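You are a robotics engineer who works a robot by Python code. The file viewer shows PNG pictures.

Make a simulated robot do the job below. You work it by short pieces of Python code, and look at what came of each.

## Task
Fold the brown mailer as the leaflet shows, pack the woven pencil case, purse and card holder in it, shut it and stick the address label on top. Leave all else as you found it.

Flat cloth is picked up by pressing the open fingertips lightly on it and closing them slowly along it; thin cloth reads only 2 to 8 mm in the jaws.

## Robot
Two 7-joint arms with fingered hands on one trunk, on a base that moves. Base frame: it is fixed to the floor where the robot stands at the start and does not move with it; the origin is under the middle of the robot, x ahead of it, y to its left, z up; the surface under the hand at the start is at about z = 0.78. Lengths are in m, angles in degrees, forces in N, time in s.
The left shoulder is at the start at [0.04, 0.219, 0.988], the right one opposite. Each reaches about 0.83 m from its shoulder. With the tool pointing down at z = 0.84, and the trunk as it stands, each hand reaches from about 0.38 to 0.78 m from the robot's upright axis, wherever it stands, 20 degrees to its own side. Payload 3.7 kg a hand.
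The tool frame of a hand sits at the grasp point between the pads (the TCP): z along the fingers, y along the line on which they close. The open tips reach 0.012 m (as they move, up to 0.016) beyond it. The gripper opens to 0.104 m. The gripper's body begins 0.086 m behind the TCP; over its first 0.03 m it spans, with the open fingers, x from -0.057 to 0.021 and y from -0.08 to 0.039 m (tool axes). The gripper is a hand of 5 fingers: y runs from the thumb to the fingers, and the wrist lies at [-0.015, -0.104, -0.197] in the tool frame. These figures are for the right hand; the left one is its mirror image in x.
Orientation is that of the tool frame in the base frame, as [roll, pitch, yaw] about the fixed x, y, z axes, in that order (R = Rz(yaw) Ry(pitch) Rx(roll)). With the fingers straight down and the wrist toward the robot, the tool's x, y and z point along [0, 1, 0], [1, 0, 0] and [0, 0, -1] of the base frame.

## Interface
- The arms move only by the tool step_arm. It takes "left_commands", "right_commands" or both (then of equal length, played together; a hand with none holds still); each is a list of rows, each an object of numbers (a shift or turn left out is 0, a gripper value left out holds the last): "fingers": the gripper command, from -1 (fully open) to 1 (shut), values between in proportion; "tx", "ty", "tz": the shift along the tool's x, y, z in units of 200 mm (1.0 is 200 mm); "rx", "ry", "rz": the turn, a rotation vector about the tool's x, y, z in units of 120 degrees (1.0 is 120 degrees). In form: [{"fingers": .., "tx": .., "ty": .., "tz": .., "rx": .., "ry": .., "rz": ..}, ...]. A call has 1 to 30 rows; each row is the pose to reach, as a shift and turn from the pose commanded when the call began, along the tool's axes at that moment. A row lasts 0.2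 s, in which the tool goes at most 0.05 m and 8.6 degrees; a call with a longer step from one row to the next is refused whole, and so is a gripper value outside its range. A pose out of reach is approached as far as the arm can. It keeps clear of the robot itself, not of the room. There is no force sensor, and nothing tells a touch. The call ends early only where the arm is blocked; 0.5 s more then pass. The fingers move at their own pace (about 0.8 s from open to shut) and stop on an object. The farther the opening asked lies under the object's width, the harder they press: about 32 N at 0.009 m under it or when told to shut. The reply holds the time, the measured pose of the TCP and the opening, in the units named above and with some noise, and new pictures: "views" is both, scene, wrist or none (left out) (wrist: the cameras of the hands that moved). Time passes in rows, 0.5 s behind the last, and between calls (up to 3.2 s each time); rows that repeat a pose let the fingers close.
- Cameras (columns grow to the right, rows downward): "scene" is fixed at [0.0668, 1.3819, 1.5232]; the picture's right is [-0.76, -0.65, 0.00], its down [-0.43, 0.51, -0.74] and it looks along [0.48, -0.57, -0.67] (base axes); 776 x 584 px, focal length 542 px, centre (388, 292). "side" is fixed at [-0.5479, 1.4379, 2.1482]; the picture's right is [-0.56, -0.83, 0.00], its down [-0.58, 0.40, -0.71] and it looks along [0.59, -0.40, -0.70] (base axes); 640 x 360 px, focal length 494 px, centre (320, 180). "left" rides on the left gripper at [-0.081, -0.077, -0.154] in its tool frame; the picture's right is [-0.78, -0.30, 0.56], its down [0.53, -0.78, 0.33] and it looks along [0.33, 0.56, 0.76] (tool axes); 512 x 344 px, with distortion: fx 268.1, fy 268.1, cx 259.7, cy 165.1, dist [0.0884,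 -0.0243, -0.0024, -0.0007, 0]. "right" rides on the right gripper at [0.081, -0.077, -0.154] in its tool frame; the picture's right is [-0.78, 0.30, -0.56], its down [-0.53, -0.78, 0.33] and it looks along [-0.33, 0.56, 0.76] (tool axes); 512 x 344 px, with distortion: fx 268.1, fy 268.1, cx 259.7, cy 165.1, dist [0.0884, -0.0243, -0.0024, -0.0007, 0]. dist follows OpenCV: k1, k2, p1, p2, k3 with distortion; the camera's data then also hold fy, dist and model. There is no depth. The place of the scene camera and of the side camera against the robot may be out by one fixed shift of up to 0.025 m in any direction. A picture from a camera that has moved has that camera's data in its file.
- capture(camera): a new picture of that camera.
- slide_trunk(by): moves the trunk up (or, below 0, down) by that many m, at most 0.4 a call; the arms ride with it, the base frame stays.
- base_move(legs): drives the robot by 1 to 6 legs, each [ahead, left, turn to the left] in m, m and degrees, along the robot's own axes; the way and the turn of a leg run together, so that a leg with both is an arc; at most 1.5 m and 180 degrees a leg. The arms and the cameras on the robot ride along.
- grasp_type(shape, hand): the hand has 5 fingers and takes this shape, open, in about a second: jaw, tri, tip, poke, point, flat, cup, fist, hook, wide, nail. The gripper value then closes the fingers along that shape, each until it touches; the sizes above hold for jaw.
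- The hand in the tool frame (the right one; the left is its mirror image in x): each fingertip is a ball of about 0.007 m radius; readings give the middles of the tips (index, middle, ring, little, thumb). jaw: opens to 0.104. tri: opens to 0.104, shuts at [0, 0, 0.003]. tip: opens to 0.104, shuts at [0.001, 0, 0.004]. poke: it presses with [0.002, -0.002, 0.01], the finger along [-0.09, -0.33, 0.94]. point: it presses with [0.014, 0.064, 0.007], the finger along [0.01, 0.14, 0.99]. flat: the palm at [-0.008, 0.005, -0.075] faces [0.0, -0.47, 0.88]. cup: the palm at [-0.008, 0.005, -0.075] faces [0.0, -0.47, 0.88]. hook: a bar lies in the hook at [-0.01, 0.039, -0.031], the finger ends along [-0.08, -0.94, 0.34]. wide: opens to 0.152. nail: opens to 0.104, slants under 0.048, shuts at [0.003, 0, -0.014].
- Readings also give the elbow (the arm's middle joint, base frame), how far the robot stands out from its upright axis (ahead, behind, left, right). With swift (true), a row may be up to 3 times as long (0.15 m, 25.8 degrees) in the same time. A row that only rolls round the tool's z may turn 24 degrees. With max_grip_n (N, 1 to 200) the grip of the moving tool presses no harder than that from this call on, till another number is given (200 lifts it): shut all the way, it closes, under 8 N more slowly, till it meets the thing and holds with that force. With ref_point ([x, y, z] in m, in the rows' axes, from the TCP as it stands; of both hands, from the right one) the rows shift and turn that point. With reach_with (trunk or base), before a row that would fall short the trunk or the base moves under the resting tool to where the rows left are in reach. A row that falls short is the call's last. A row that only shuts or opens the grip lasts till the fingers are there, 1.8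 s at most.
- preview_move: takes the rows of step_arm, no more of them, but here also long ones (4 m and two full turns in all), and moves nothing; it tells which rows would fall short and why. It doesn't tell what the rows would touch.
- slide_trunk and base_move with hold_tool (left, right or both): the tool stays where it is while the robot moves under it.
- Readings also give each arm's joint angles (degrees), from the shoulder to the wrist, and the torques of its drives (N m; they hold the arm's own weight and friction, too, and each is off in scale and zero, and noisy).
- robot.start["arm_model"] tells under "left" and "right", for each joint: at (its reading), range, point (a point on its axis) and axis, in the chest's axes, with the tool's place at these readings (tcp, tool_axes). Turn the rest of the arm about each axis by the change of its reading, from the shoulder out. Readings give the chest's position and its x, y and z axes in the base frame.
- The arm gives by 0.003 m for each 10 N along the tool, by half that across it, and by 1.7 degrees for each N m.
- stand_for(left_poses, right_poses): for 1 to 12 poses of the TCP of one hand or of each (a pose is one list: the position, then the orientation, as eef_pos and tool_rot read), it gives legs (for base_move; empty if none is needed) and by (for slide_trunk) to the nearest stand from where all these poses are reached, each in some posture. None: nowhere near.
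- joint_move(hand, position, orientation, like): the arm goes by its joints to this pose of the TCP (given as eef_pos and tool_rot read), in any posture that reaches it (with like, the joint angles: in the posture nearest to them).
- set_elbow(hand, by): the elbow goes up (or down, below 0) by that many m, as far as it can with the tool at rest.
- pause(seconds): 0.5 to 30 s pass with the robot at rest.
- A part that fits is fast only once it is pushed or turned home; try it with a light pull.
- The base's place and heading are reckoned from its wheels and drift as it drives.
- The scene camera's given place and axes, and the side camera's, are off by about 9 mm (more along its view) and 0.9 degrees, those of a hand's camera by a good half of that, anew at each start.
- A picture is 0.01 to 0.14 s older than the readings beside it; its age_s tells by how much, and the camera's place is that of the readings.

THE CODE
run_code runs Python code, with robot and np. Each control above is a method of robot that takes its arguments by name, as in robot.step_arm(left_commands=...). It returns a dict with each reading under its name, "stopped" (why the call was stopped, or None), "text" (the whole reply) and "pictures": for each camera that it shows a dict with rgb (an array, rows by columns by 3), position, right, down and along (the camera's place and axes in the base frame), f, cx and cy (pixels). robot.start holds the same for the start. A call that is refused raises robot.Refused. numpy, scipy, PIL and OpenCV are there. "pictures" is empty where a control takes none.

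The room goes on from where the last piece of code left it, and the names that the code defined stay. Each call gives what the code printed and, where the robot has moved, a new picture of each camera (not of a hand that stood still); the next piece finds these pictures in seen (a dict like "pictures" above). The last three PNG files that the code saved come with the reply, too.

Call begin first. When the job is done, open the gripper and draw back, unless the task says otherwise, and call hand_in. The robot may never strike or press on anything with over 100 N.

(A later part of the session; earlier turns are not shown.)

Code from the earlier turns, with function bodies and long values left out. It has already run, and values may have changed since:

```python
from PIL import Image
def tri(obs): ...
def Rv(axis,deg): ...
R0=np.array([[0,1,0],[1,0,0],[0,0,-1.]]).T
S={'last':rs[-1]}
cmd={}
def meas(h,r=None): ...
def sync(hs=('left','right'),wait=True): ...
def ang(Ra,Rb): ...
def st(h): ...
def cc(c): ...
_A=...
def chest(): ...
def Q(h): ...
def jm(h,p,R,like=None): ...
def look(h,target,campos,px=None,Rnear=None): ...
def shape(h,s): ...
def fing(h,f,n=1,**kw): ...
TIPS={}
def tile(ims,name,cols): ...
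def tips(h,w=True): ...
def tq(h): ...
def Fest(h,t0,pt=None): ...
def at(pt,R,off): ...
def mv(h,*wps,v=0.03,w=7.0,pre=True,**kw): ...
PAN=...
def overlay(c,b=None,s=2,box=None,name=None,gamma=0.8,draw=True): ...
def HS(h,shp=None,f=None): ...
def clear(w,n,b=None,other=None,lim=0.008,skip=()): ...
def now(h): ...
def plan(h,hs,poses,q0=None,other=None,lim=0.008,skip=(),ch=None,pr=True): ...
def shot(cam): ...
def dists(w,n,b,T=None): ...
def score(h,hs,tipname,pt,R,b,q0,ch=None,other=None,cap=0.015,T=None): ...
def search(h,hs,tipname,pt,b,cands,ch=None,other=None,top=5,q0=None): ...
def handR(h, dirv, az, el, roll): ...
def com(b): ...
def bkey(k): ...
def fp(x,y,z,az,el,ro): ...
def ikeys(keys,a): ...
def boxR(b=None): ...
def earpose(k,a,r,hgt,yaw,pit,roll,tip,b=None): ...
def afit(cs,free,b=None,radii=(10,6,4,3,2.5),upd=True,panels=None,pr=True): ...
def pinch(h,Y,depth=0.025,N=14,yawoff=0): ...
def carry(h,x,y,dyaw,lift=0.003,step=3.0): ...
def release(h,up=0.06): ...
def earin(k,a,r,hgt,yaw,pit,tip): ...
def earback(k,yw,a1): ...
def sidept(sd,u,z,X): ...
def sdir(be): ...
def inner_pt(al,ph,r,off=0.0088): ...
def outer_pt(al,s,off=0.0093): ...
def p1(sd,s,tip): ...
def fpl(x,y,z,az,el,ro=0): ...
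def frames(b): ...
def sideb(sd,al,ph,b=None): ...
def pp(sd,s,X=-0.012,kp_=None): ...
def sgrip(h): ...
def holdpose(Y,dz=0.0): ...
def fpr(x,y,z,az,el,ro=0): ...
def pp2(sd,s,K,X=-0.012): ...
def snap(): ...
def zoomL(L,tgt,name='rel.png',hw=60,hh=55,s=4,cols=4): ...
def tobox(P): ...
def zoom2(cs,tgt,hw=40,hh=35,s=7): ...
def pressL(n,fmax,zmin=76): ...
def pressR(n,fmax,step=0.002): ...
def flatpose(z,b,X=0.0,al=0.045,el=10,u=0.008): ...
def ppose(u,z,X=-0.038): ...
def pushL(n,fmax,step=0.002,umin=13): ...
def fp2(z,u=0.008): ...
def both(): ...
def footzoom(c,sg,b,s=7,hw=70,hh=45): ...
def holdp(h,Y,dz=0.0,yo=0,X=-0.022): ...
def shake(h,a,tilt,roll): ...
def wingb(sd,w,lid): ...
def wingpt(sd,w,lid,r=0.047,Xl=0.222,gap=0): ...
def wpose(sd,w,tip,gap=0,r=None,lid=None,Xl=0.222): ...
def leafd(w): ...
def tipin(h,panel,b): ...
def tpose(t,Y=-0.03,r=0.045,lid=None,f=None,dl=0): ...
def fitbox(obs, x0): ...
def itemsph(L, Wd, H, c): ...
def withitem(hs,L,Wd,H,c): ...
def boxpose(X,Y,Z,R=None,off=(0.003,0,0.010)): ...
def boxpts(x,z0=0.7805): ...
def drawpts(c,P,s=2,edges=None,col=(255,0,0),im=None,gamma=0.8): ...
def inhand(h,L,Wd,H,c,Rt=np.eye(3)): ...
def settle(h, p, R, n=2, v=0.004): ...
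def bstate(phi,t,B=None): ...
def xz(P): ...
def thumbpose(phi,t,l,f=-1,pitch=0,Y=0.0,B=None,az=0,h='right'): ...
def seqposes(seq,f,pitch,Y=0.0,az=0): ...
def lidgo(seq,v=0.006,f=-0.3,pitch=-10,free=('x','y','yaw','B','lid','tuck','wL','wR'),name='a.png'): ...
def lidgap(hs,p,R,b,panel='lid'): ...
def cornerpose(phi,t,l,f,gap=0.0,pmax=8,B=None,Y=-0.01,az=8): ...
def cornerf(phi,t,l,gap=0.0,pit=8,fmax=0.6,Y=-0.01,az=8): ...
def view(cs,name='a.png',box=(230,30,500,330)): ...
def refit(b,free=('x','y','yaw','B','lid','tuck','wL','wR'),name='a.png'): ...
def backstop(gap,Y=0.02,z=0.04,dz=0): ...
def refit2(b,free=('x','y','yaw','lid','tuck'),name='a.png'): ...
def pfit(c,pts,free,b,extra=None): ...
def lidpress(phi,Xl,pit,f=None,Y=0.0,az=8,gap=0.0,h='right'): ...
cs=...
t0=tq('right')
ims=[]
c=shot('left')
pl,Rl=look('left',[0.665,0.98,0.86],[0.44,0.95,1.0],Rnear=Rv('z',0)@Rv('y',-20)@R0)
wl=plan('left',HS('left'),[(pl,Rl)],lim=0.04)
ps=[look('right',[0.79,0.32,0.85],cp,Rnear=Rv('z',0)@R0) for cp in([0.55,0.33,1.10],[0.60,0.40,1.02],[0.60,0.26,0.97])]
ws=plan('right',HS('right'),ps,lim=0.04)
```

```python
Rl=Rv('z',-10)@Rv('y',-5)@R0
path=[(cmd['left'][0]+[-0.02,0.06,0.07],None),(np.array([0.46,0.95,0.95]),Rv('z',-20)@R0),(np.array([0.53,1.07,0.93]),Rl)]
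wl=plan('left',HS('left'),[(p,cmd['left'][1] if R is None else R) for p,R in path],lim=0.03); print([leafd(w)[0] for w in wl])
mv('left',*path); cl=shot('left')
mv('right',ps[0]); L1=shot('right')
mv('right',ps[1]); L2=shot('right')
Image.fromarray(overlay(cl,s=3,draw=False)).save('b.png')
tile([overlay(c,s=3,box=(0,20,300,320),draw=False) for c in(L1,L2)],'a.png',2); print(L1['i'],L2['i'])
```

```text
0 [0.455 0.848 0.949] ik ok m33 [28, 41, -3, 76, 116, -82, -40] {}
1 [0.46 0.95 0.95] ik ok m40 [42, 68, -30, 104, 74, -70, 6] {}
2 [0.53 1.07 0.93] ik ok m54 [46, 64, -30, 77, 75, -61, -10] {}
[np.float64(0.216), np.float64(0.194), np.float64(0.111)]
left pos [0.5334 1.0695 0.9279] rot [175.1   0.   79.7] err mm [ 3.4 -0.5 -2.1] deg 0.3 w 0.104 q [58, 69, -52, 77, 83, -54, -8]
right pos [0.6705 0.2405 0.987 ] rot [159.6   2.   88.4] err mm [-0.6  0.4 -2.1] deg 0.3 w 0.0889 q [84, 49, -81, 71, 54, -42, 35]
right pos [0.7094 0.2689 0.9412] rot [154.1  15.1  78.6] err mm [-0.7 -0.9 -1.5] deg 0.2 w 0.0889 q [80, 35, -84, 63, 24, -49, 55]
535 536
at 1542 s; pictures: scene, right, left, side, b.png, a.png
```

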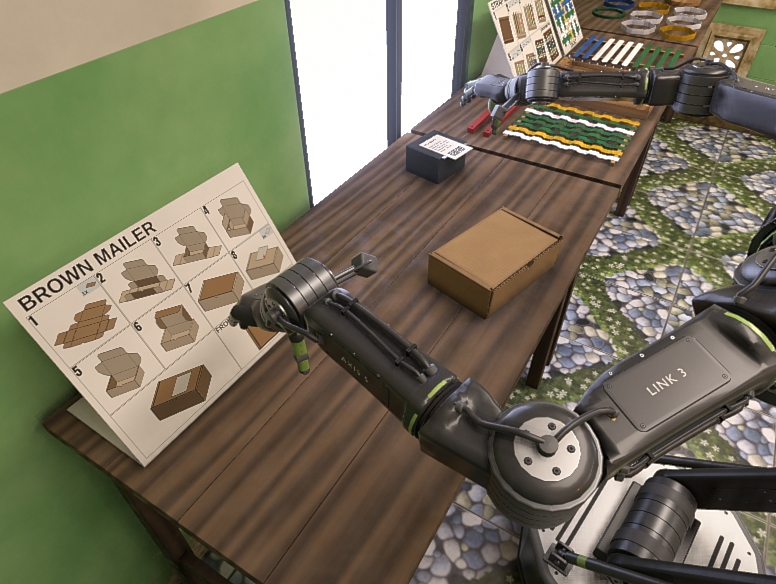

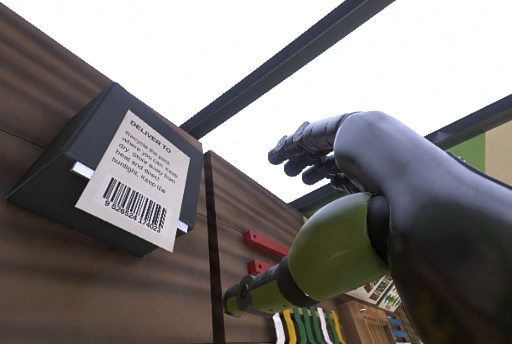

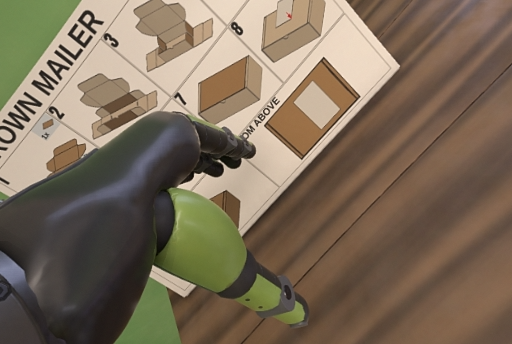

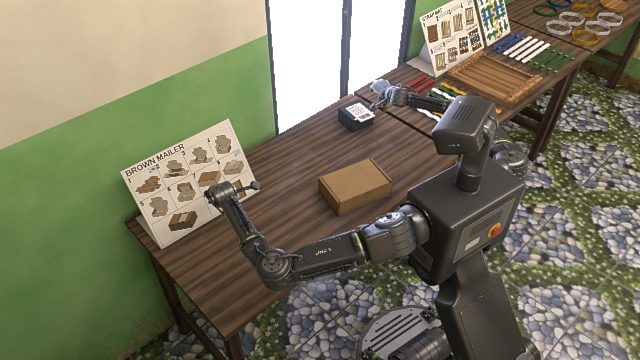

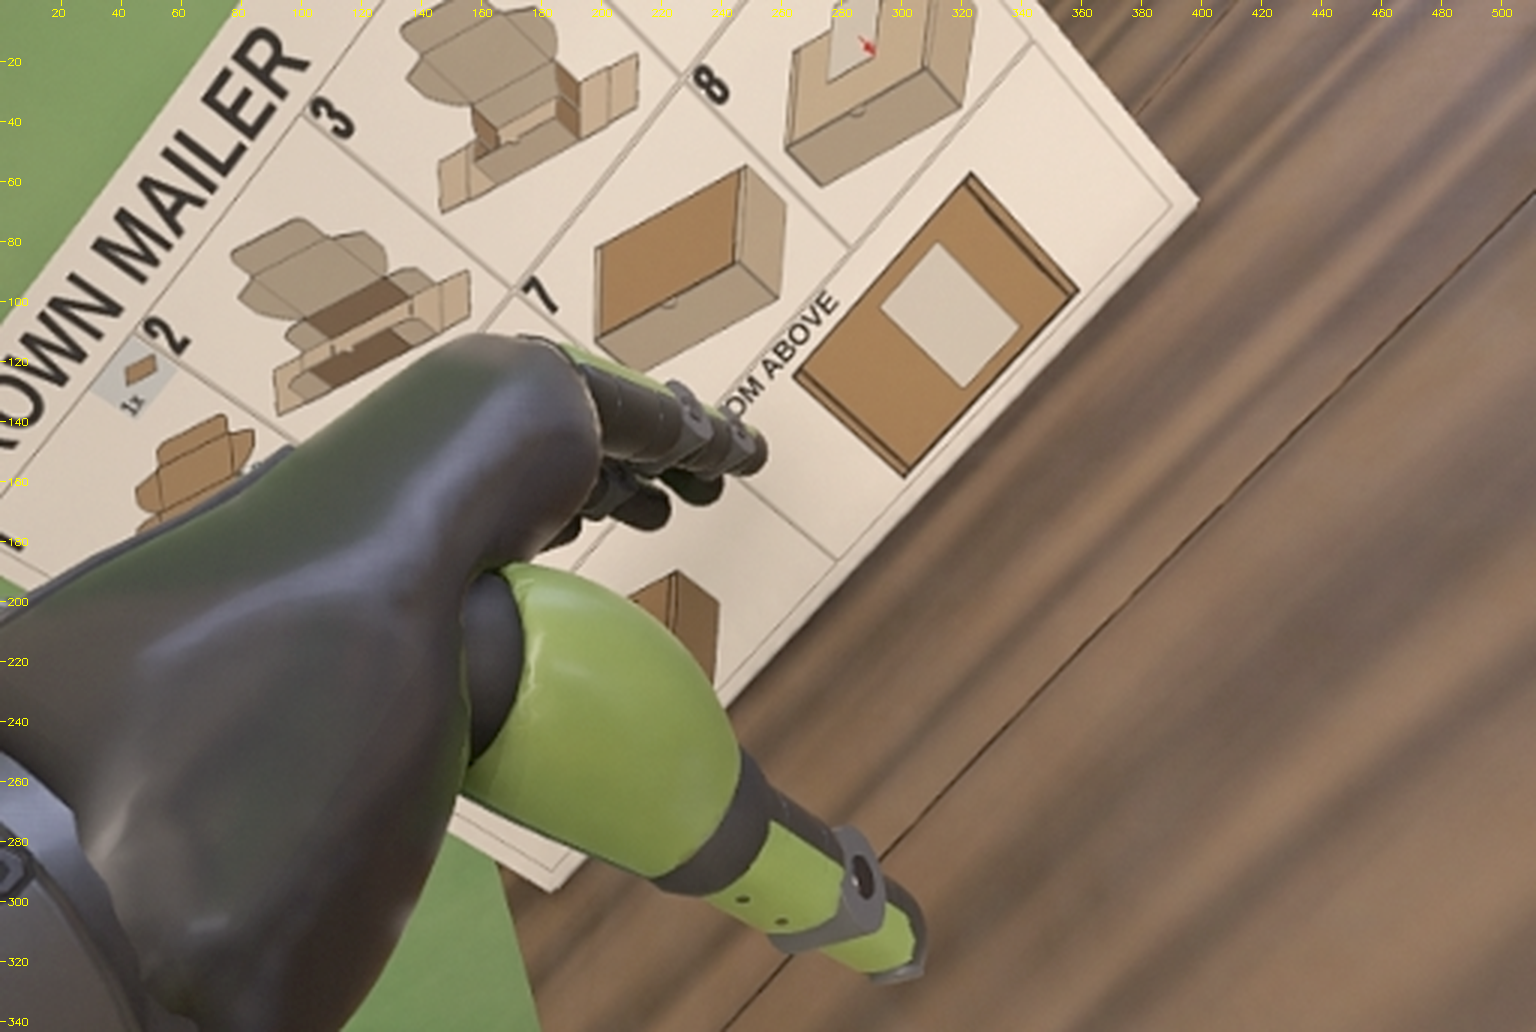

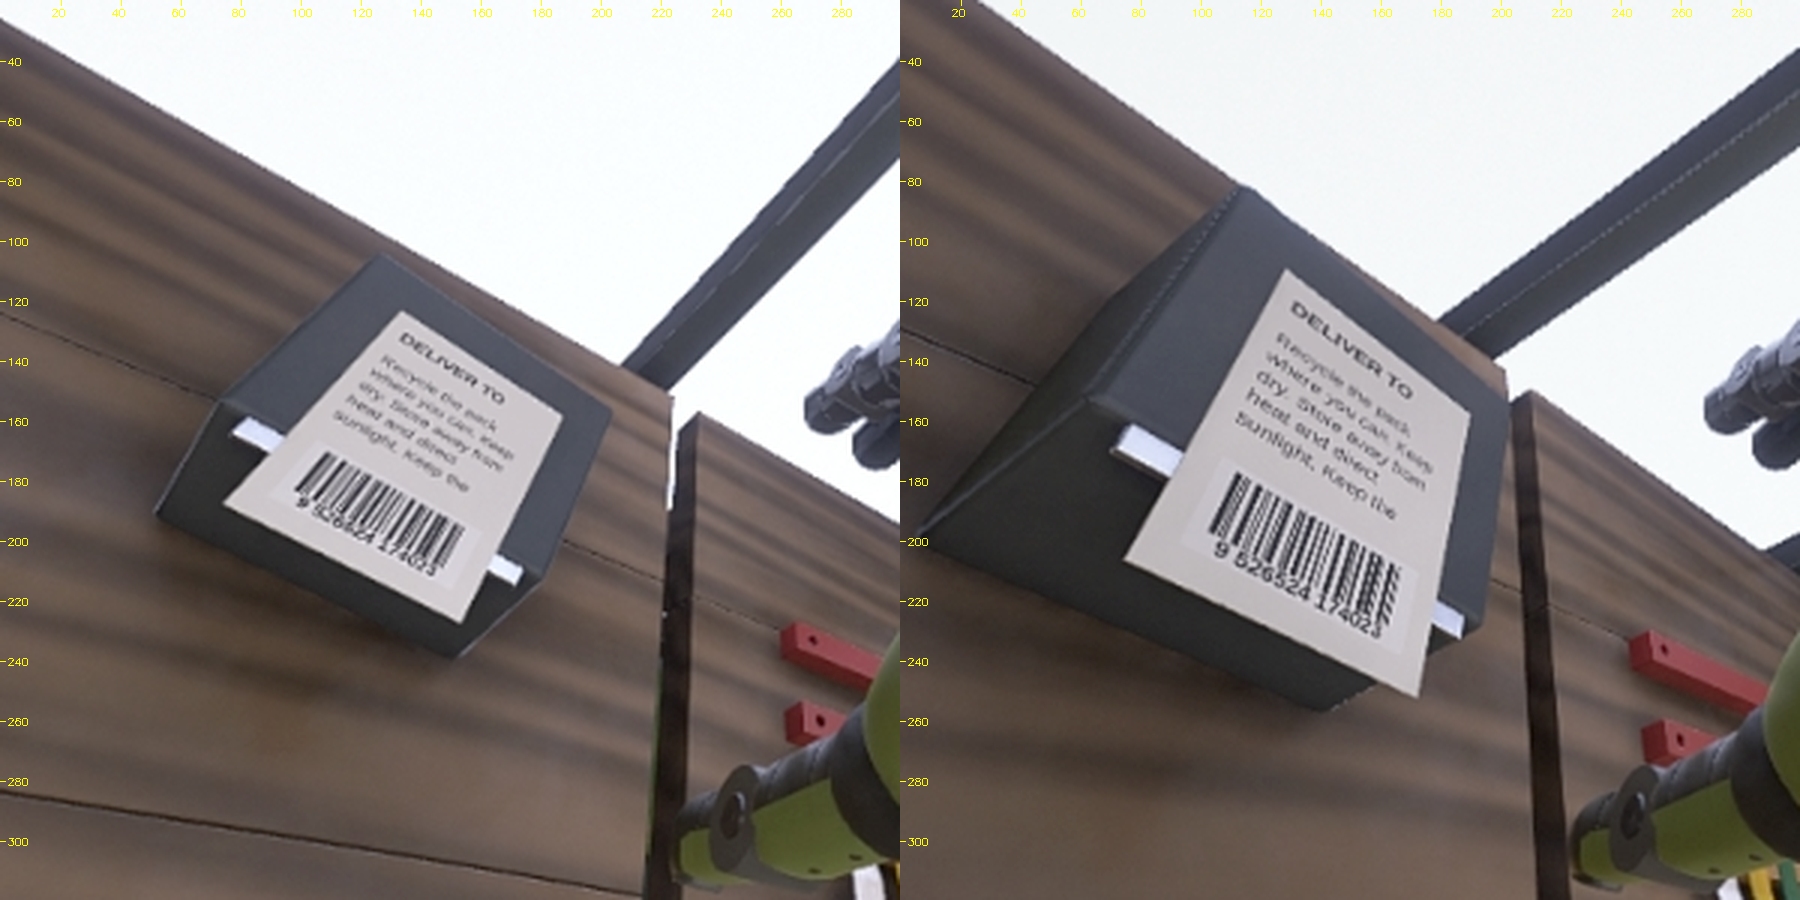

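```python
ob={'lFL':[(535,133.3,123.0),(536,128.3,109)],'lFR':[(535,187.3,158),(536,189.7,157.3)],'lNR':[(535,153,227.3),(536,172.3,252.3),(476,245.3,67.5),(478,219.2,72.5)],'lNL':[(535,74,187),(536,74.7,206),(476,179.2,11.4)],
'bFL':[(535,127.7,104.3),(536,114,81.3)],'bFR':[(535,203.7,155.7),(536,202.3,153)],'bNL':[(535,73,153.7),(536,62.3,152.3)],'bNR':[(535,180.7,212.3),(536,193,229)],'bNRb':[(535,151.3,238.7),(536,142.3,257),(476,237.5,96.5),(478,218,106)],'barL':[(535,76.7,164.3),(536,70.7,169)],'barR':[(535,172,214.7),(536,186.3,233)]}
PT={}
for k,o in ob.items():
    X,e=tri([(cc(c),u,v) for c,u,v in o]); PT[k]=X; print(k,np.round(X,4),np.round(e,1))
print('W',np.linalg.norm(PT['lNL']-PT['lNR']),np.linalg.norm(PT['lFL']-PT['lFR']),'L',np.linalg.norm(PT['lFL']-PT['lNL']),np.linalg.norm(PT['lFR']-PT['lNR']))
for s in 'LR': d=PT['lF'+s]-PT['lN'+s]; print(np.degrees(np.arctan2(d[1],d[0])),np.degrees(np.arctan2(d[2],np.hypot(*d[:2]))))
d=PT['lNL']-PT['lNR']; print(np.degrees(np.arctan2(-d[0],d[1])))
```

```text
lFL [0.8272 0.3493 0.8582] [0. 0.]
lFR [0.8253 0.2744 0.8589] [0. 0.]
lNR [0.7126 0.2755 0.8581] [0. 0. 0. 0.]
lNL [0.7148 0.3513 0.8572] [0. 0. 0.]
bFL [0.8613 0.3684 0.8499] [0. 0.]
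bFR [0.854  0.2536 0.8546] [0. 0.]
bNL [0.7485 0.3713 0.8545] [0. 0.]
bNR [0.7451 0.2553 0.8557] [0. 0.]
bNRb [0.7446 0.2553 0.7868] [0. 0. 0. 0.]
barL [0.7385 0.3628 0.8561] [0. 0.]
barR [0.7361 0.2637 0.8571] [0. 0.]
W 0.07574892293539982 0.07495266927664528 L 0.11245027163447112 0.11268730067231224
-0.9728449918003418 0.5174410452993707
-0.5706550011639828 0.3652432367016429
-1.627976663592915
at 1542 s; pictures: none, as the robot has not moved
```

```python
print(chest())
print({k:S['last'][k] for k in S['last'] if 'base' in k or 'stand' in k or 'trunk' in k or 'chest' in k})
for f in(-1,0.9): print(np.round(TIPS[('tri',f)],4).tolist())
def labR(az,th): return Rv('z',az)@Rv('y',-(90-th))@R0
LZ=0.857; laz=-1.0
hsT=HS('right','jaw',0.5)
c0,Rc=chest()
for th in(20,24,28):
  for dx,dy,dz in[(0,0,0),(0,0,-0.12),(0,-0.1,-0.12),(0.04,-0.1,-0.05)]:
    R=labR(laz,th); p=at([0.7283,0.3155,LZ],R,[0,0,0.0035])
    print(th,dx,dy,dz,end=' '); plan('right',hsT,[(p,R)],lim=0.03,ch=(c0+[dx,dy,dz],Rc),q0=np.array([50,40,-60,70,60,0,0.]),skip=tuple(PAN))
```

```text
(array([-0.0352,  0.5971,  1.1458]), array([[ 1.    ,  0.0092,  0.0026],
       [-0.0092,  1.    ,  0.0009],
       [-0.0025, -0.001 ,  1.    ]]))
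{'trunk travel left (down, up)': [-0.385, 0.086], 'stands out': [0.81, 0.354, 0.577, 0.451], 'chest position': [-0.0352, 0.5971, 1.1458], 'chest axes': [[1.0, -0.0092, -0.0025], [0.0092, 1.0, -0.001], [0.0026, 0.0009, 1.0]]}
[[-0.0085, 0.0587, 0.0029], [0.0082, 0.0588, 0.004], [0.0247, -0.0089, -0.0554], [0.0366, -0.0084, -0.0622], [0.0002, -0.0589, 0.0019]]
[[-0.0083, 0.009, 0.0043], [0.0093, 0.0088, 0.0027], [0.0236, -0.0072, -0.056], [0.0366, -0.0084, -0.0622], [-0.0003, -0.0108, 0.003]]
20 0 0 0 0 [0.725 0.316 0.858] ik ok m29 [45, 15, -32, 31, 40, 36, -6] {'table:wrist': 1, 'table:arm': 1}
20 0 0 -0.12 0 [0.725 0.316 0.858] ik ok m36 [39, 13, -9, 62, 32, 8, -16] {'table:wrist': 1, 'table:arm': -21}
20 0 -0.1 -0.12 0 [0.725 0.316 0.858] ik ok m19 [38, -4, 0, 63, 17, 6, -21] {'table:wrist': 1, 'table:arm': -25}
20 0.04 -0.1 -0.05 0 [0.725 0.316 0.858] ik ok m23 [29, 0, -6, 66, 28, 14, -26] {'table:wrist': 1, 'table:arm': -6}
24 0 0 0 0 [0.725 0.316 0.858] ik ok m37 [42, 16, -27, 39, 39, 27, -9] {'table:wrist': 17, 'table:arm': 17}
24 0 0 -0.12 0 [0.725 0.316 0.858] ik ok m34 [39, 11, -5, 65, 25, 0, -13] {'table:wrist': 17, 'table:arm': -14}
24 0 -0.1 -0.12 0 [0.725 0.316 0.858] ik ok m17 [38, -6, 4, 66, 3, -1, -10] {'table:wrist': 17, 'table:arm': -17}
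24 0.04 -0.1 -0.05 0 [0.725 0.316 0.858] ik ok m19 [28, -4, -1, 69, 18, 6, -22] {'table:wrist': 17, 'table:arm': 2}
28 0 0 0 0 [0.725 0.316 0.859] ik ok m39 [41, 16, -23, 44, 40, 19, -14] {}
28 0 0 -0.12 0 [0.725 0.316 0.859] ik ok m33 [39, 10, -3, 67, 18, -7, -8] {'table:arm': -9}
28 0 -0.1 -0.12 0 [0.725 0.316 0.859] ik ok m18 [39, -5, 2, 68, -12, -8, 6] {'table:arm': -11}
28 0.04 -0.1 -0.05 0 [0.725 0.316 0.859] ik ok m17 [28, -6, 3, 72, 4, -1, -11] {'table:arm': 10}
at 1542 s; pictures: none, as the robot has not moved
```

```python
RLb=labR(laz,24)
mv('right',(np.array([0.66,0.30,0.99]),Rv('y',-35)@R0),(np.array([0.66,0.316,0.96]),RLb))
shape('right','tri'); sync('right',wait=False)
mv('right',(np.array([0.675,0.316,0.90]),RLb,0.1),v=0.015)
print(clear(*now('right'),lim=0.08),S['last']['right_elbow'],chest()[0])
L3=shot('right')
LB=np.array([PT[k] for k in('lNL','lFL','lFR','lNR')])
Image.fromarray(drawpts(L3,LB,s=3,edges=[(0,1),(1,2),(2,3),(3,0)])).save('a.png')
```

```text
right pos [0.6622 0.3156 0.9602] rot [114.2   0.   89.1] err mm [ 2.2 -0.4  0.2] deg 0.2 w 0.0889 q [42, 42, -53, 82, -62, -34, 117]
right pos [0.6718 0.3177 0.8992] rot [114.2   0.   89.1] err mm [-3.2  1.7 -0.8] deg 0.2 w 0.0492 q [41, 36, -54, 70, -80, -35, 133]
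{'B:cam': 50, 'lid:cam': 52, 'eFR:cam': 67, 'eBR:cam': 45, 'wR:cam': 51, 'oR:cam': 41, 'sR:cam': 41, 'iR:cam': 47, 'table:wrist': 59, 'table:arm': 59} [0.1818, 0.2038, 0.9548] [-0.0349  0.5972  1.1471]
at 1547 s; pictures: scene, right, side, a.png
```

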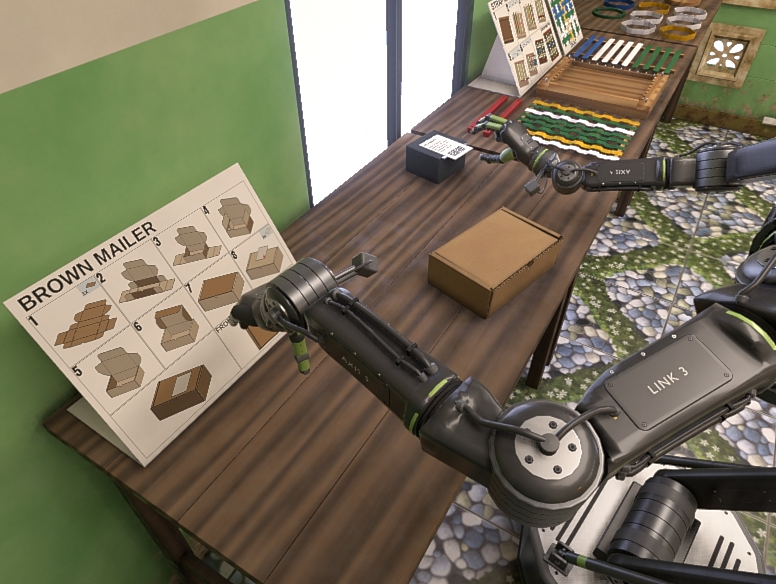

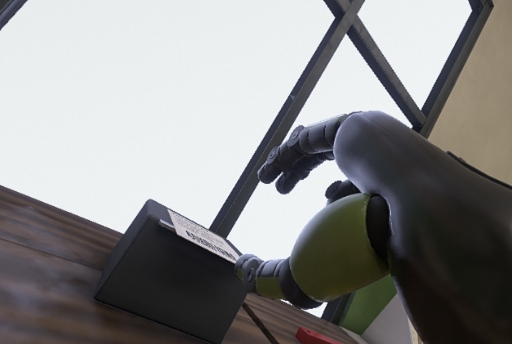

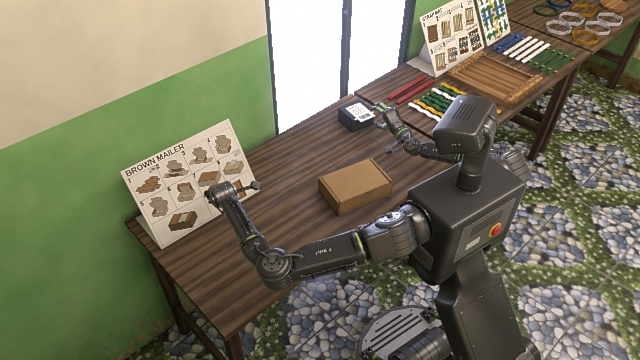

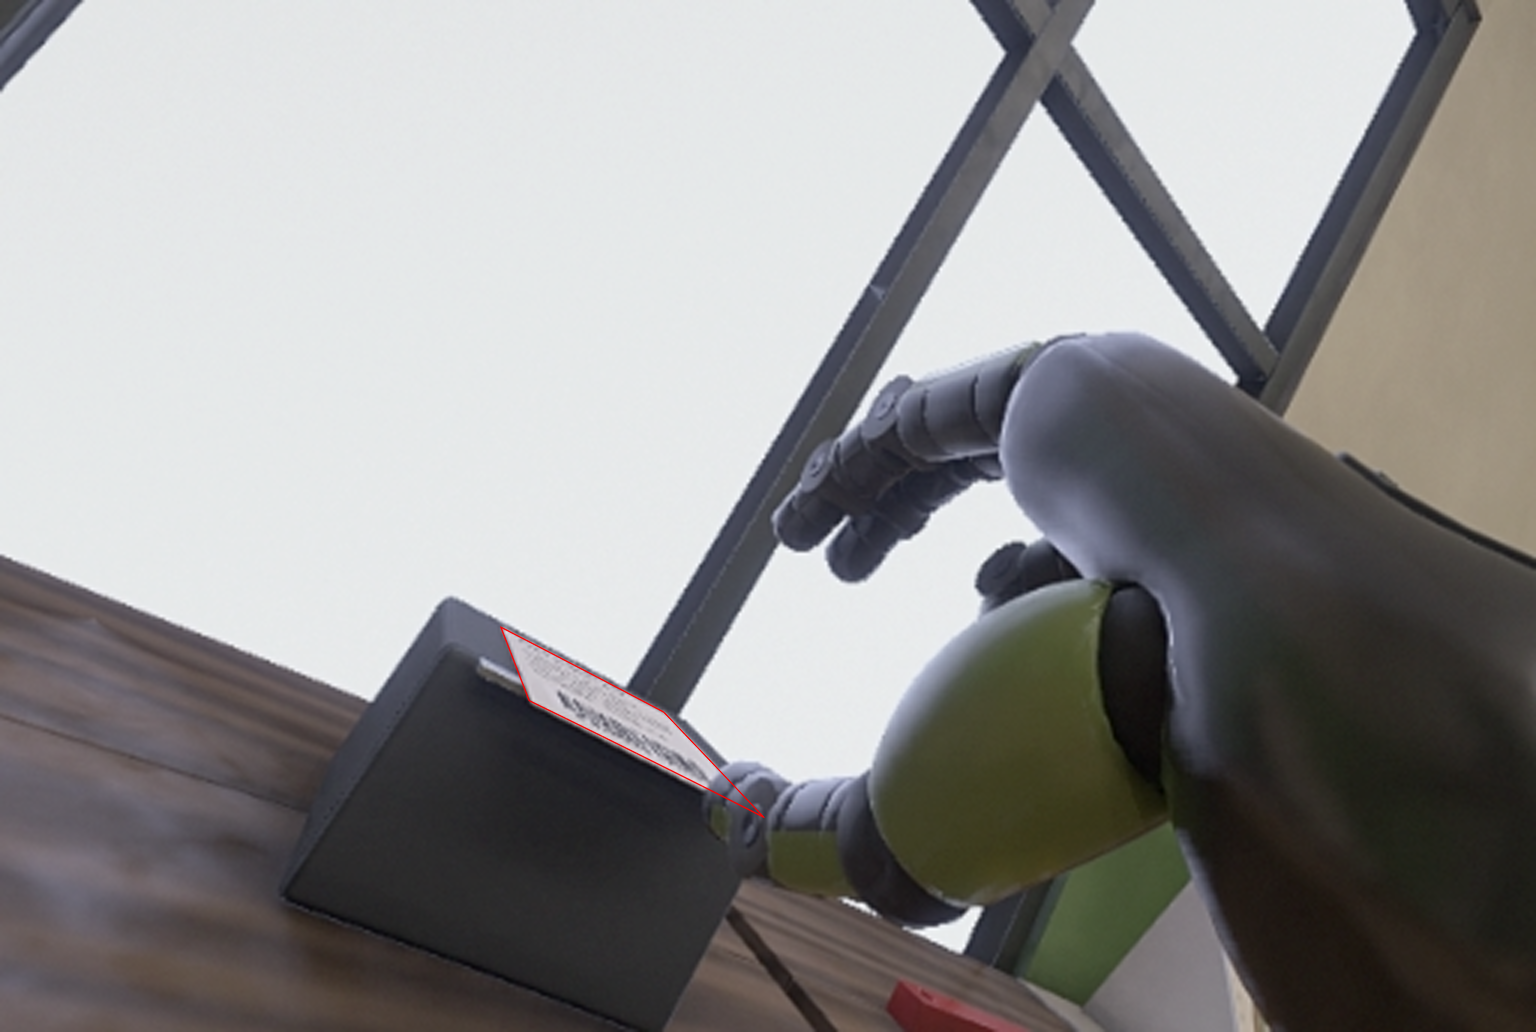

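```python
print(_A['right'][5].tolist())
ph=np.array([0.66,0.30,1.0])
mv('right',(ph,RLb),v=0.02)
q=Q('right'); like=[q[0],q[1],q[2],q[3],q[4]+180,-q[5],q[6]-180]; print(np.round(like))
jm('right',ph,RLb,like=like)
mv('right',(np.array([0.675,0.316,0.90]),RLb),v=0.015)
print(clear(*now('right'),lim=0.06),S['last']['right_elbow'])
pg=at([0.7283,0.3135,LZ],RLb,[0,0,0.0035])
plan('right',HS('right'),[(pg+[-0.04,0,0.01],RLb),(pg+[-0.02,0,0.0],RLb),(pg,RLb)],lim=0.05)
```

```text
[[-66.0, 170.0], [-23.0, 147.0], [-147.0, 147.0], [2.0, 144.0], [-164.0, 164.0], [-115.0, 115.0], [-172.0, 172.0]]
right pos [0.6571 0.3001 0.9998] rot [114.3  -0.1  89.3] err mm [-2.9  0.1 -0.2] deg 0.4 w 0.0468 q [44, 46, -51, 87, -52, -32, 109]
[ 44.  46. -51.  87. 128.  32. -71.]
right pos [0.6607 0.2987 0.9997] rot [114.1   0.2  88.9] err mm [0. 0. 0.] deg 0.0 w 0.0468 q [45, 45, -51, 86, 127, 32, -71]
right pos [0.674  0.3186 0.8986] rot [113.7  -0.1  89. ] err mm [-1.   2.6 -1.4] deg 0.3 w 0.0468 q [40, 35, -53, 69, 98, 34, -46]
{'B:cam': 47, 'lid:cam': 50, 'eBR:cam': 43, 'wR:cam': 49, 'oR:cam': 38, 'sR:cam': 39, 'iR:cam': 45, 'table:wrist': 56, 'table:arm': 56} [0.1831, 0.2068, 0.95]
0 [0.685 0.314 0.868] ik ok m53 [40, 30, -51, 58, 86, 34, -35] {'B:cam': 41, 'lid:cam': 48, 'eBR:cam': 38, 'wR:cam': 46, 'oR:cam': 34, 'sR:cam': 36, 'iR:cam': 41, 'table:wrist': 27, 'table:arm': 27}
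1 [0.705 0.314 0.858] ik ok m46 [44, 26, -53, 48, 78, 34, -26] {'B:cam': 38, 'lid:cam': 47, 'eBR:cam': 36, 'wR:cam': 45, 'oR:cam': 32, 'sR:cam': 35, 'iR:cam': 40, 'table:cam': 45, 'table:wrist': 17, 'table:thumb2': 45, 'table:arm': 17, 'table:thumb3': 42, 'table:thumbT': 41}
2 [0.725 0.314 0.858] ik ok m35 [49, 22, -55, 37, 72, 35, -18] {'B:cam': 40, 'lid:cam': 49, 'eBR:cam': 39, 'wR:cam': 48, 'oR:cam': 35, 'sR:cam': 39, 'iR:cam': 43, 'table:cam': 45, 'table:wrist': 17, 'table:thumb2': 45, 'table:arm': 17, 'table:thumb3': 42, 'table:thumbT': 41}
at 1556 s; pictures: scene, side
```

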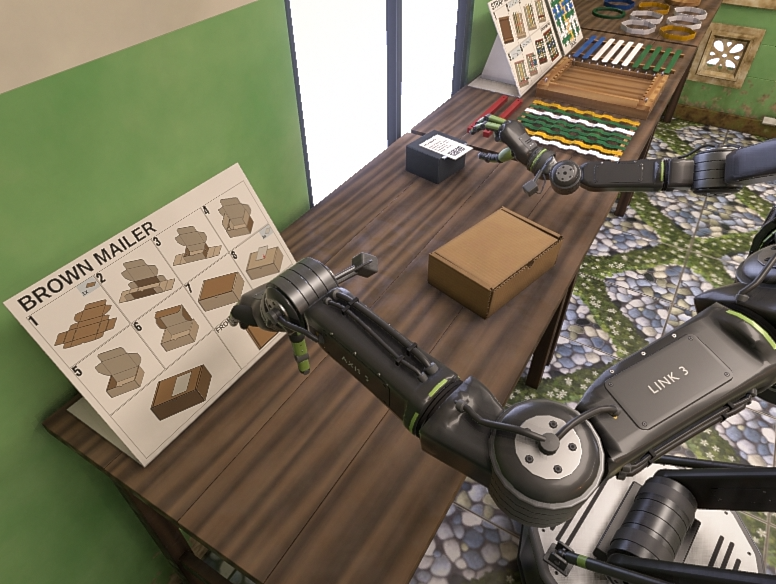

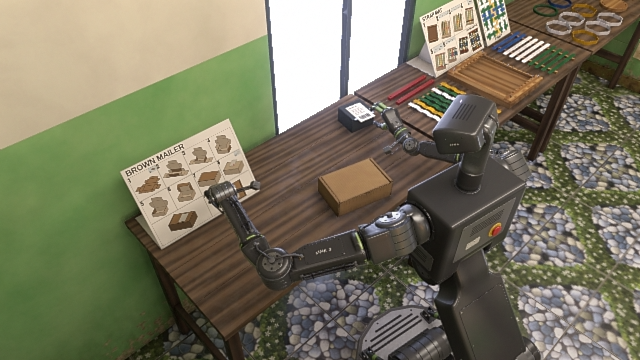

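```python
mv('right',(pg+[-0.045,0,0.018],RLb,0.3),v=0.01)
t0=tq('right')
for dz in(0.012,0.006,0.0):
    mv('right',(pg+[-0.04,0,dz],RLb),v=0.003,quiet=True); print(np.round(Fest('right',t0),1),np.round((meas('right')[0]-cmd['right'][0])*1000,1),round(ang(meas('right')[1],RLb),1))
L4=shot('right')
settle('right',pg,RLb,v=0.005)
L5=shot('right'); print(tips('right'))
ed=[(0,1),(1,2),(2,3),(3,0)]
a=drawpts(L4,LB,s=5,edges=ed)[500:1500,700:1650]; b_=drawpts(L5,LB,s=5,edges=ed)[500:1500,700:1650]
tile([a,b_],'a.png',2)
```

```text
right pos [0.6788 0.3163 0.8756] rot [113.7   0.   89. ] err mm [-1.3  2.7 -0.8] deg 0.3 w 0.0372 q [41, 33, -55, 63, 92, 36, -39]
[-0.3  0.5  0.3] [-1.2  2.2  0.5] 0.3
[0.9 0.3 0.2] [0.3 1.8 0.4] 0.3
[ 1.4  0.2 -0.1] [-0.3  0.3 -0. ] 0.2
right pos [0.7257 0.3134 0.8583] rot [113.7  -0.1  89. ] err mm [0.9 1.8 0.8] deg 0.3 w 0.0365 q [50, 23, -62, 37, 79, 38, -18]
[[0.7406 0.3211 0.8803]
 [0.7397 0.3046 0.8815]
 [0.6719 0.289  0.8738]
 [0.6661 0.2788 0.8754]
 [0.7177 0.3132 0.8331]]
at 1562 s; pictures: scene, right, side, a.png
```

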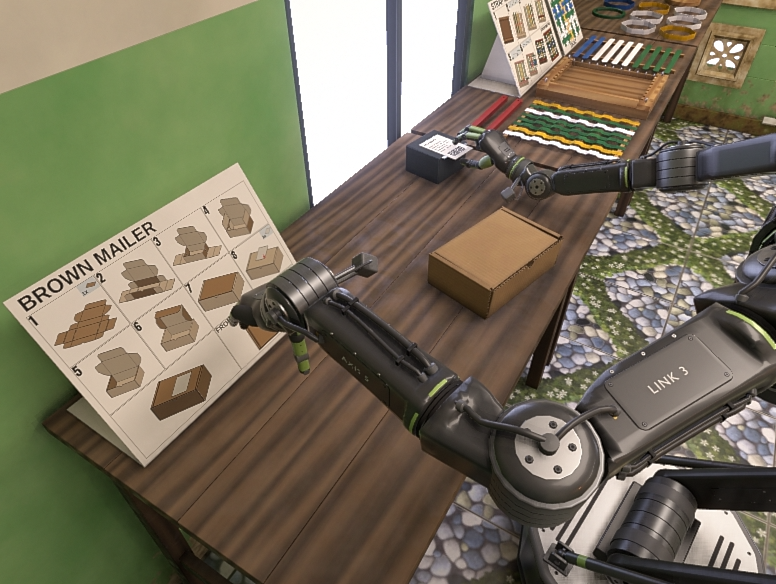

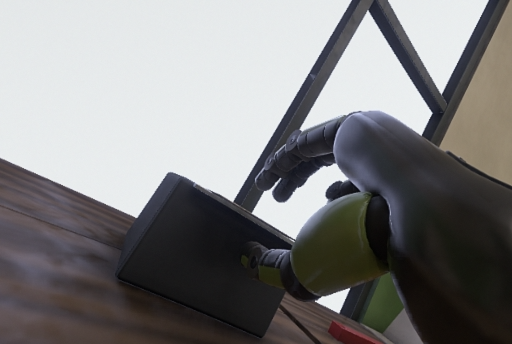

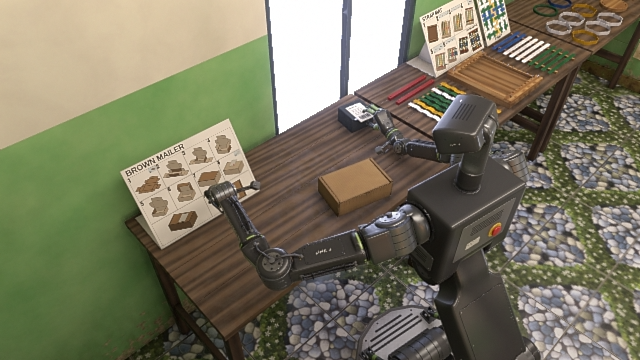

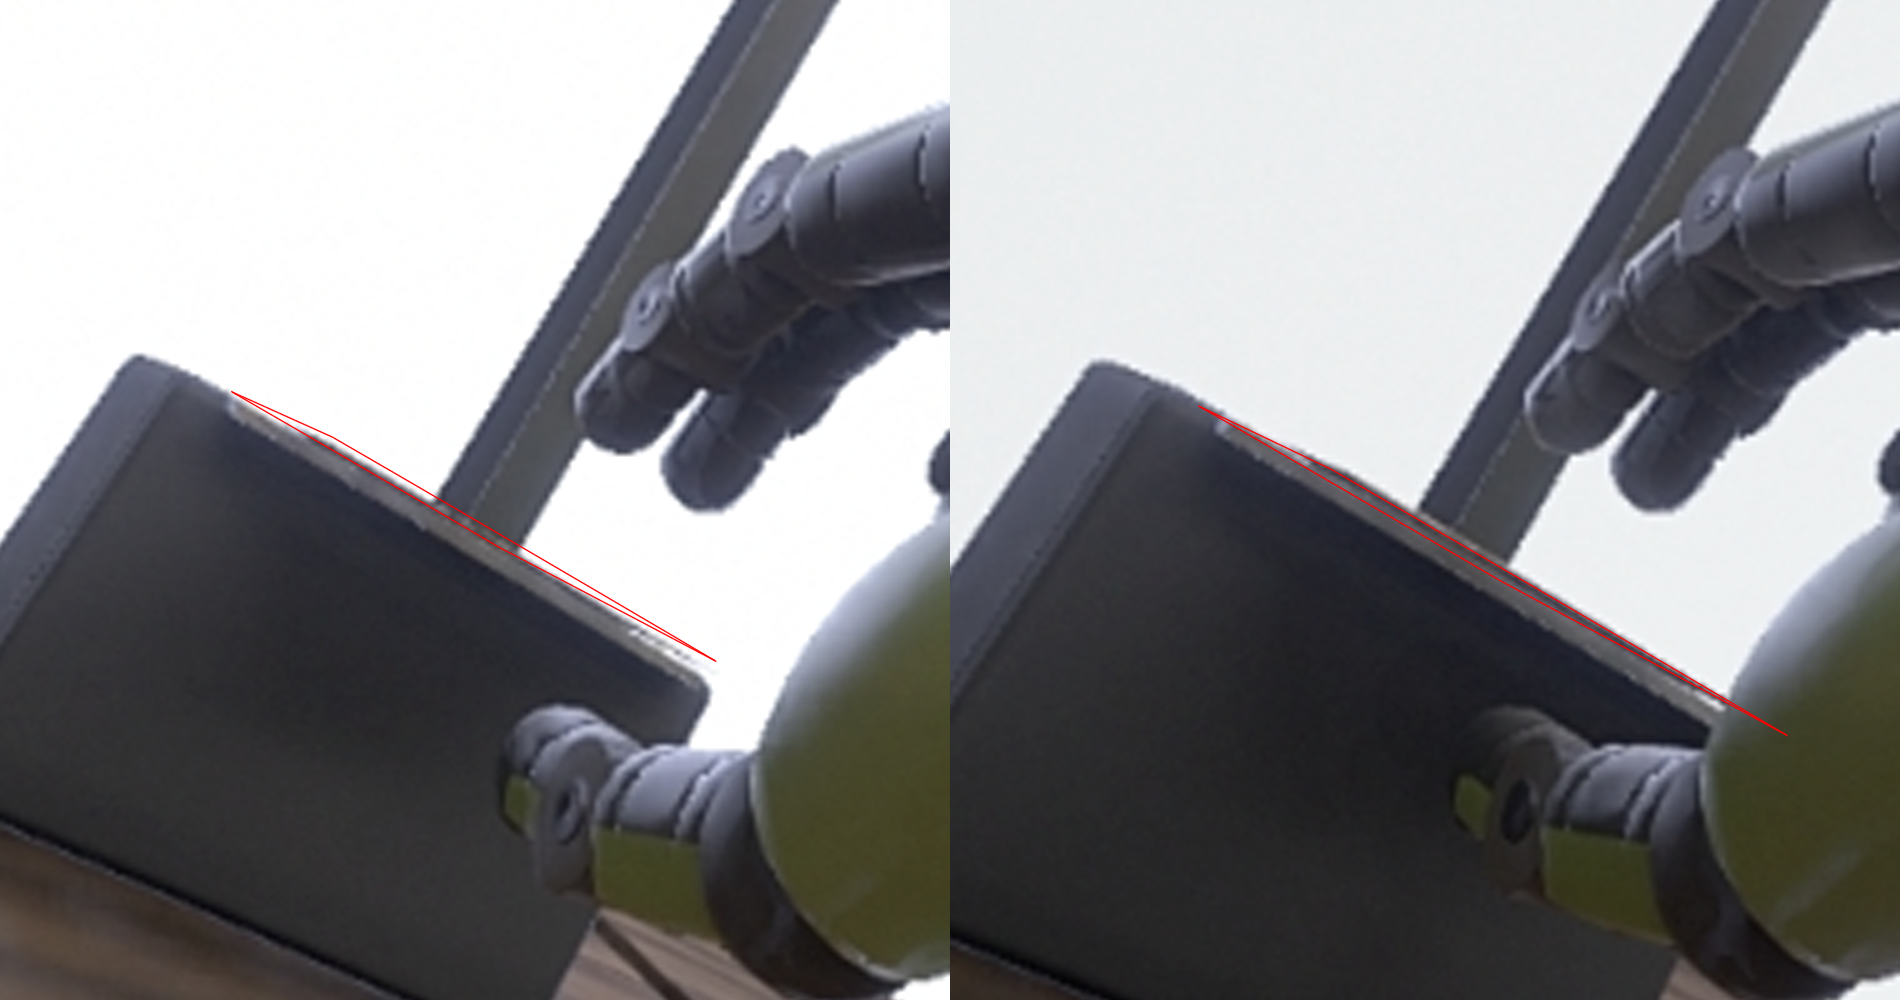

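```python
def zc(c,box=(150,120,330,300),s=5,g=0.55): return overlay(c,s=s,box=box,draw=False,gamma=g)
ims=[]
for f in(0.6,0.82):
    fing('right',f,2,max_grip_n=10); print(f,S['last']['right_grip_width'],np.round(tips('right')[[0,1,4]],4).tolist())
ims.append(zc(shot('right')))
fing('right',1.0,4,max_grip_n=10); print(S['last']['right_grip_width'],np.round(tips('right')[[0,1,4]],4).tolist()); st('right')
ims.append(zc(shot('right')))
tile(ims,'a.png',2)
Image.fromarray(overlay(shot('scene'),s=8,box=(395,110,535,200),draw=False)).save('b.png')
```

```text
0.6 0.0188 [[0.7343, 0.3195, 0.8717], [0.7341, 0.3027, 0.8718], [0.719, 0.3108, 0.84]]
0.82 0.0105 [[0.7292, 0.3198, 0.8634], [0.7288, 0.3025, 0.8647], [0.7234, 0.3129, 0.8527]]
0.0018 [[0.7299, 0.3211, 0.8637], [0.7291, 0.3045, 0.8637], [0.7238, 0.3135, 0.8527]]
right pos [0.7242 0.3133 0.8589] rot [113.6   0.   89. ] err mm [-0.6  1.7  1.4] deg 0.4 w 0.0018 q [50, 23, -62, 38, 79, 38, -18]
at 1567 s; pictures: scene, right, side, a.png, b.png
```

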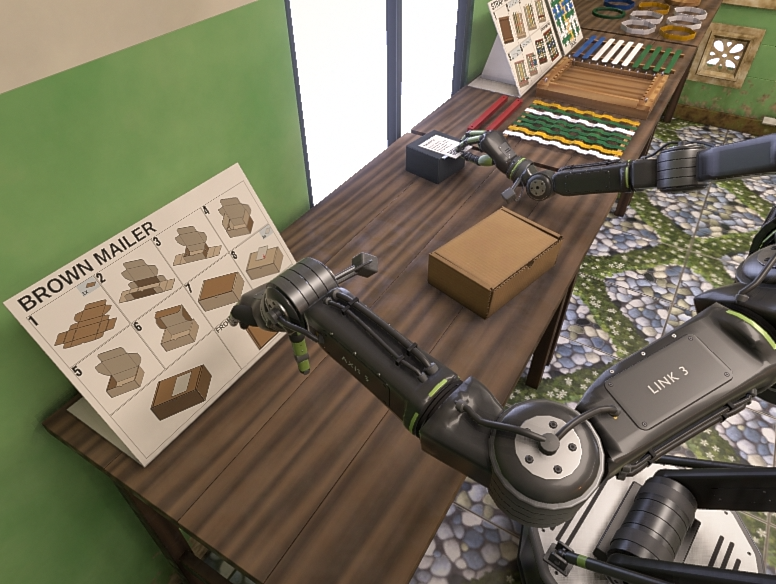

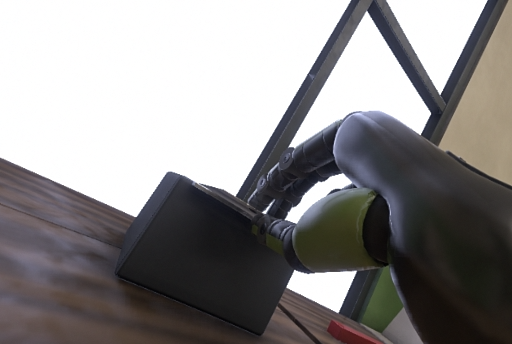

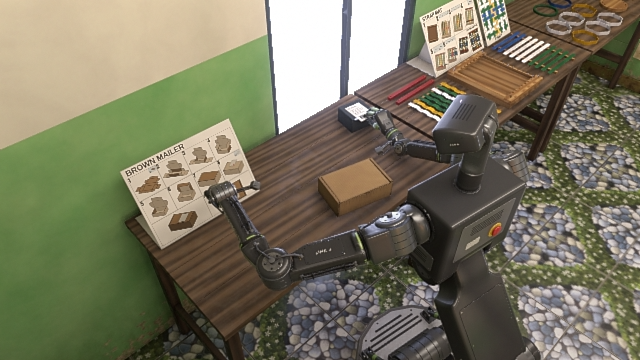

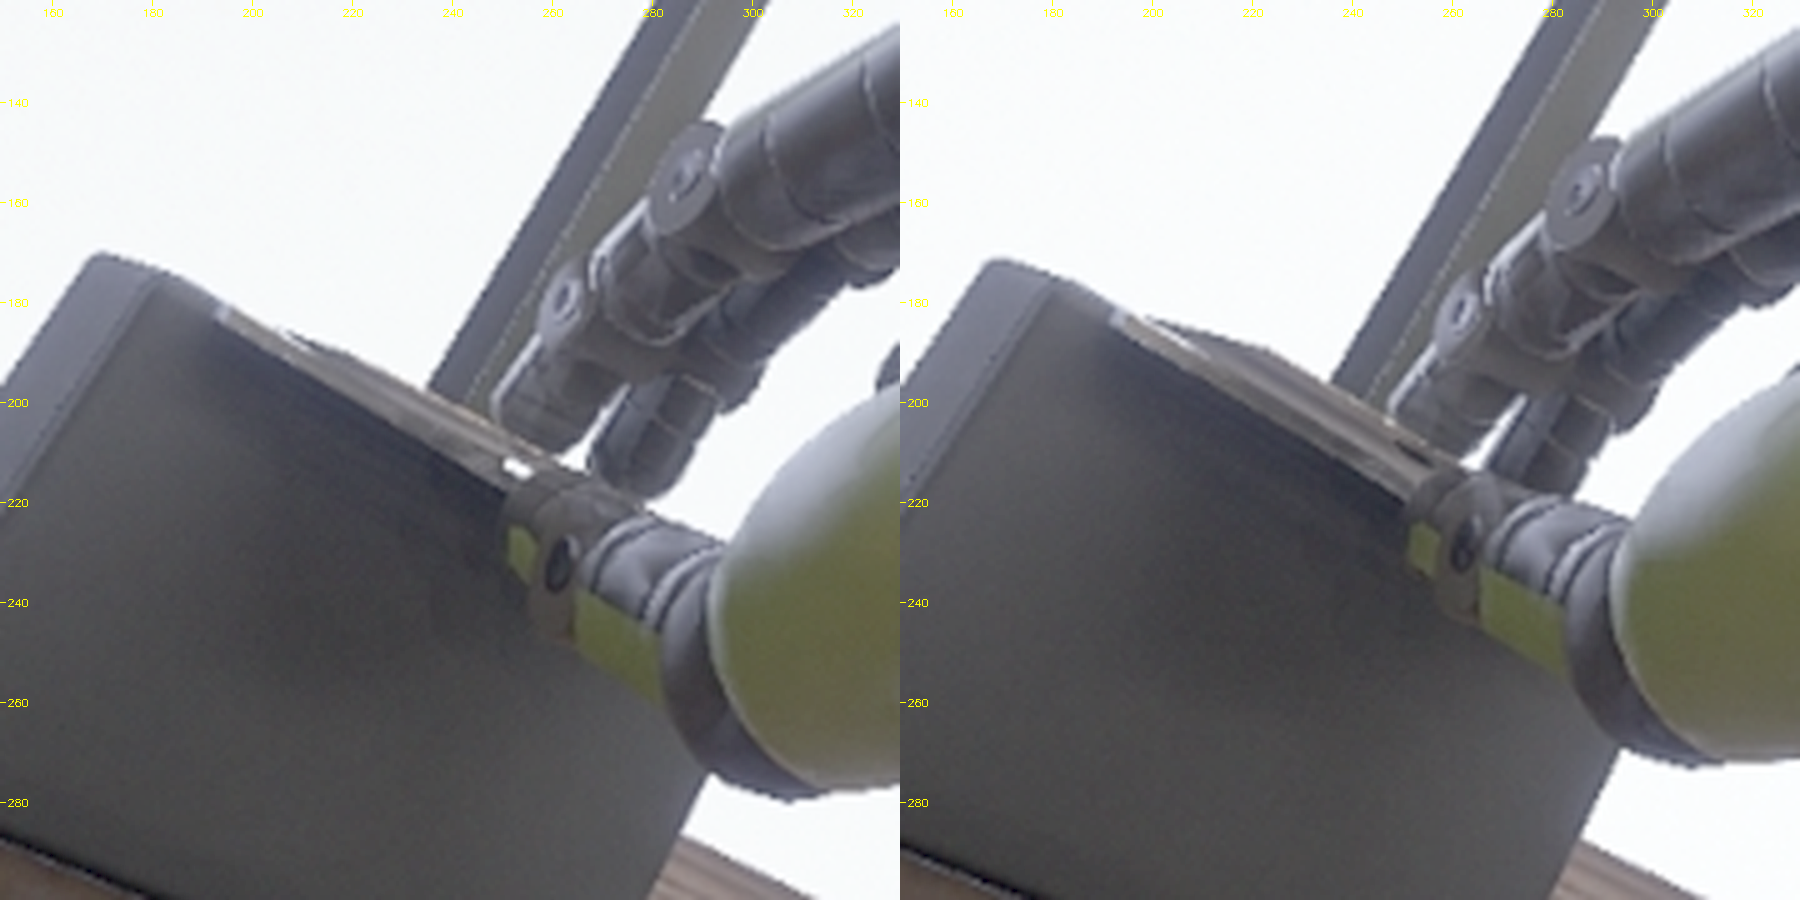

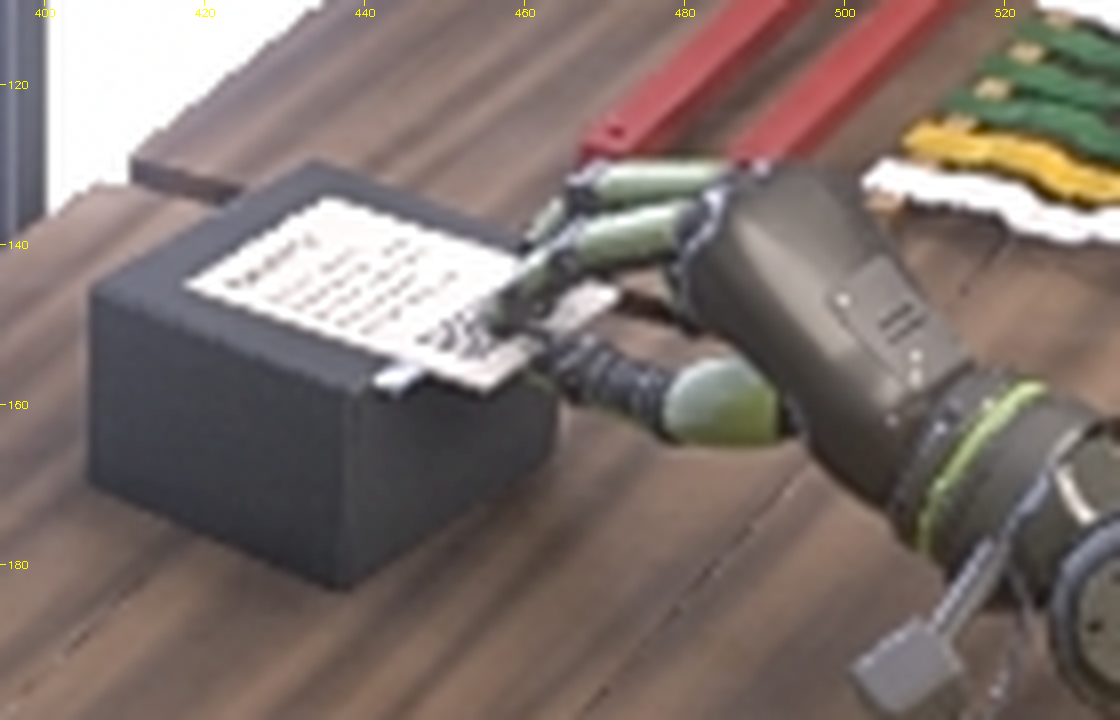

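```python
def zs(c,box=(395,100,535,190),s=6): return overlay(c,s=s,box=box,draw=False,gamma=1.0)
fing('right',1.0,1,max_grip_n=15)
t0=tq('right'); ims=[]; im2=[]
for d in([-0.002,0,0.005],[-0.003,0,0.005],[-0.003,0,0.006]):
    mv('right',(cmd['right'][0]+d,None),v=0.002,quiet=True); print(np.round(Fest('right',t0),1),np.round((meas('right')[0]-cmd['right'][0])*1000,1),S['last']['right_grip_width'])
    ims.append(zs(shot('scene'),s=4.5)); im2.append(zc(shot('right'),box=(130,130,340,310),s=3))
tile(ims,'a.png',3); tile(im2,'b.png',3)
```

```text
[ 0.8  0.4 -0.1] [-0.9  2.4  1.3] 0.0009
[ 1.2  0.2 -0.5] [0.1 1.6 0.3] 0.001
[ 0.5  0.2 -0.7] [-1.4  0.9  0.3] 0.001
at 1570 s; pictures: scene, right, side, a.png, b.png
```

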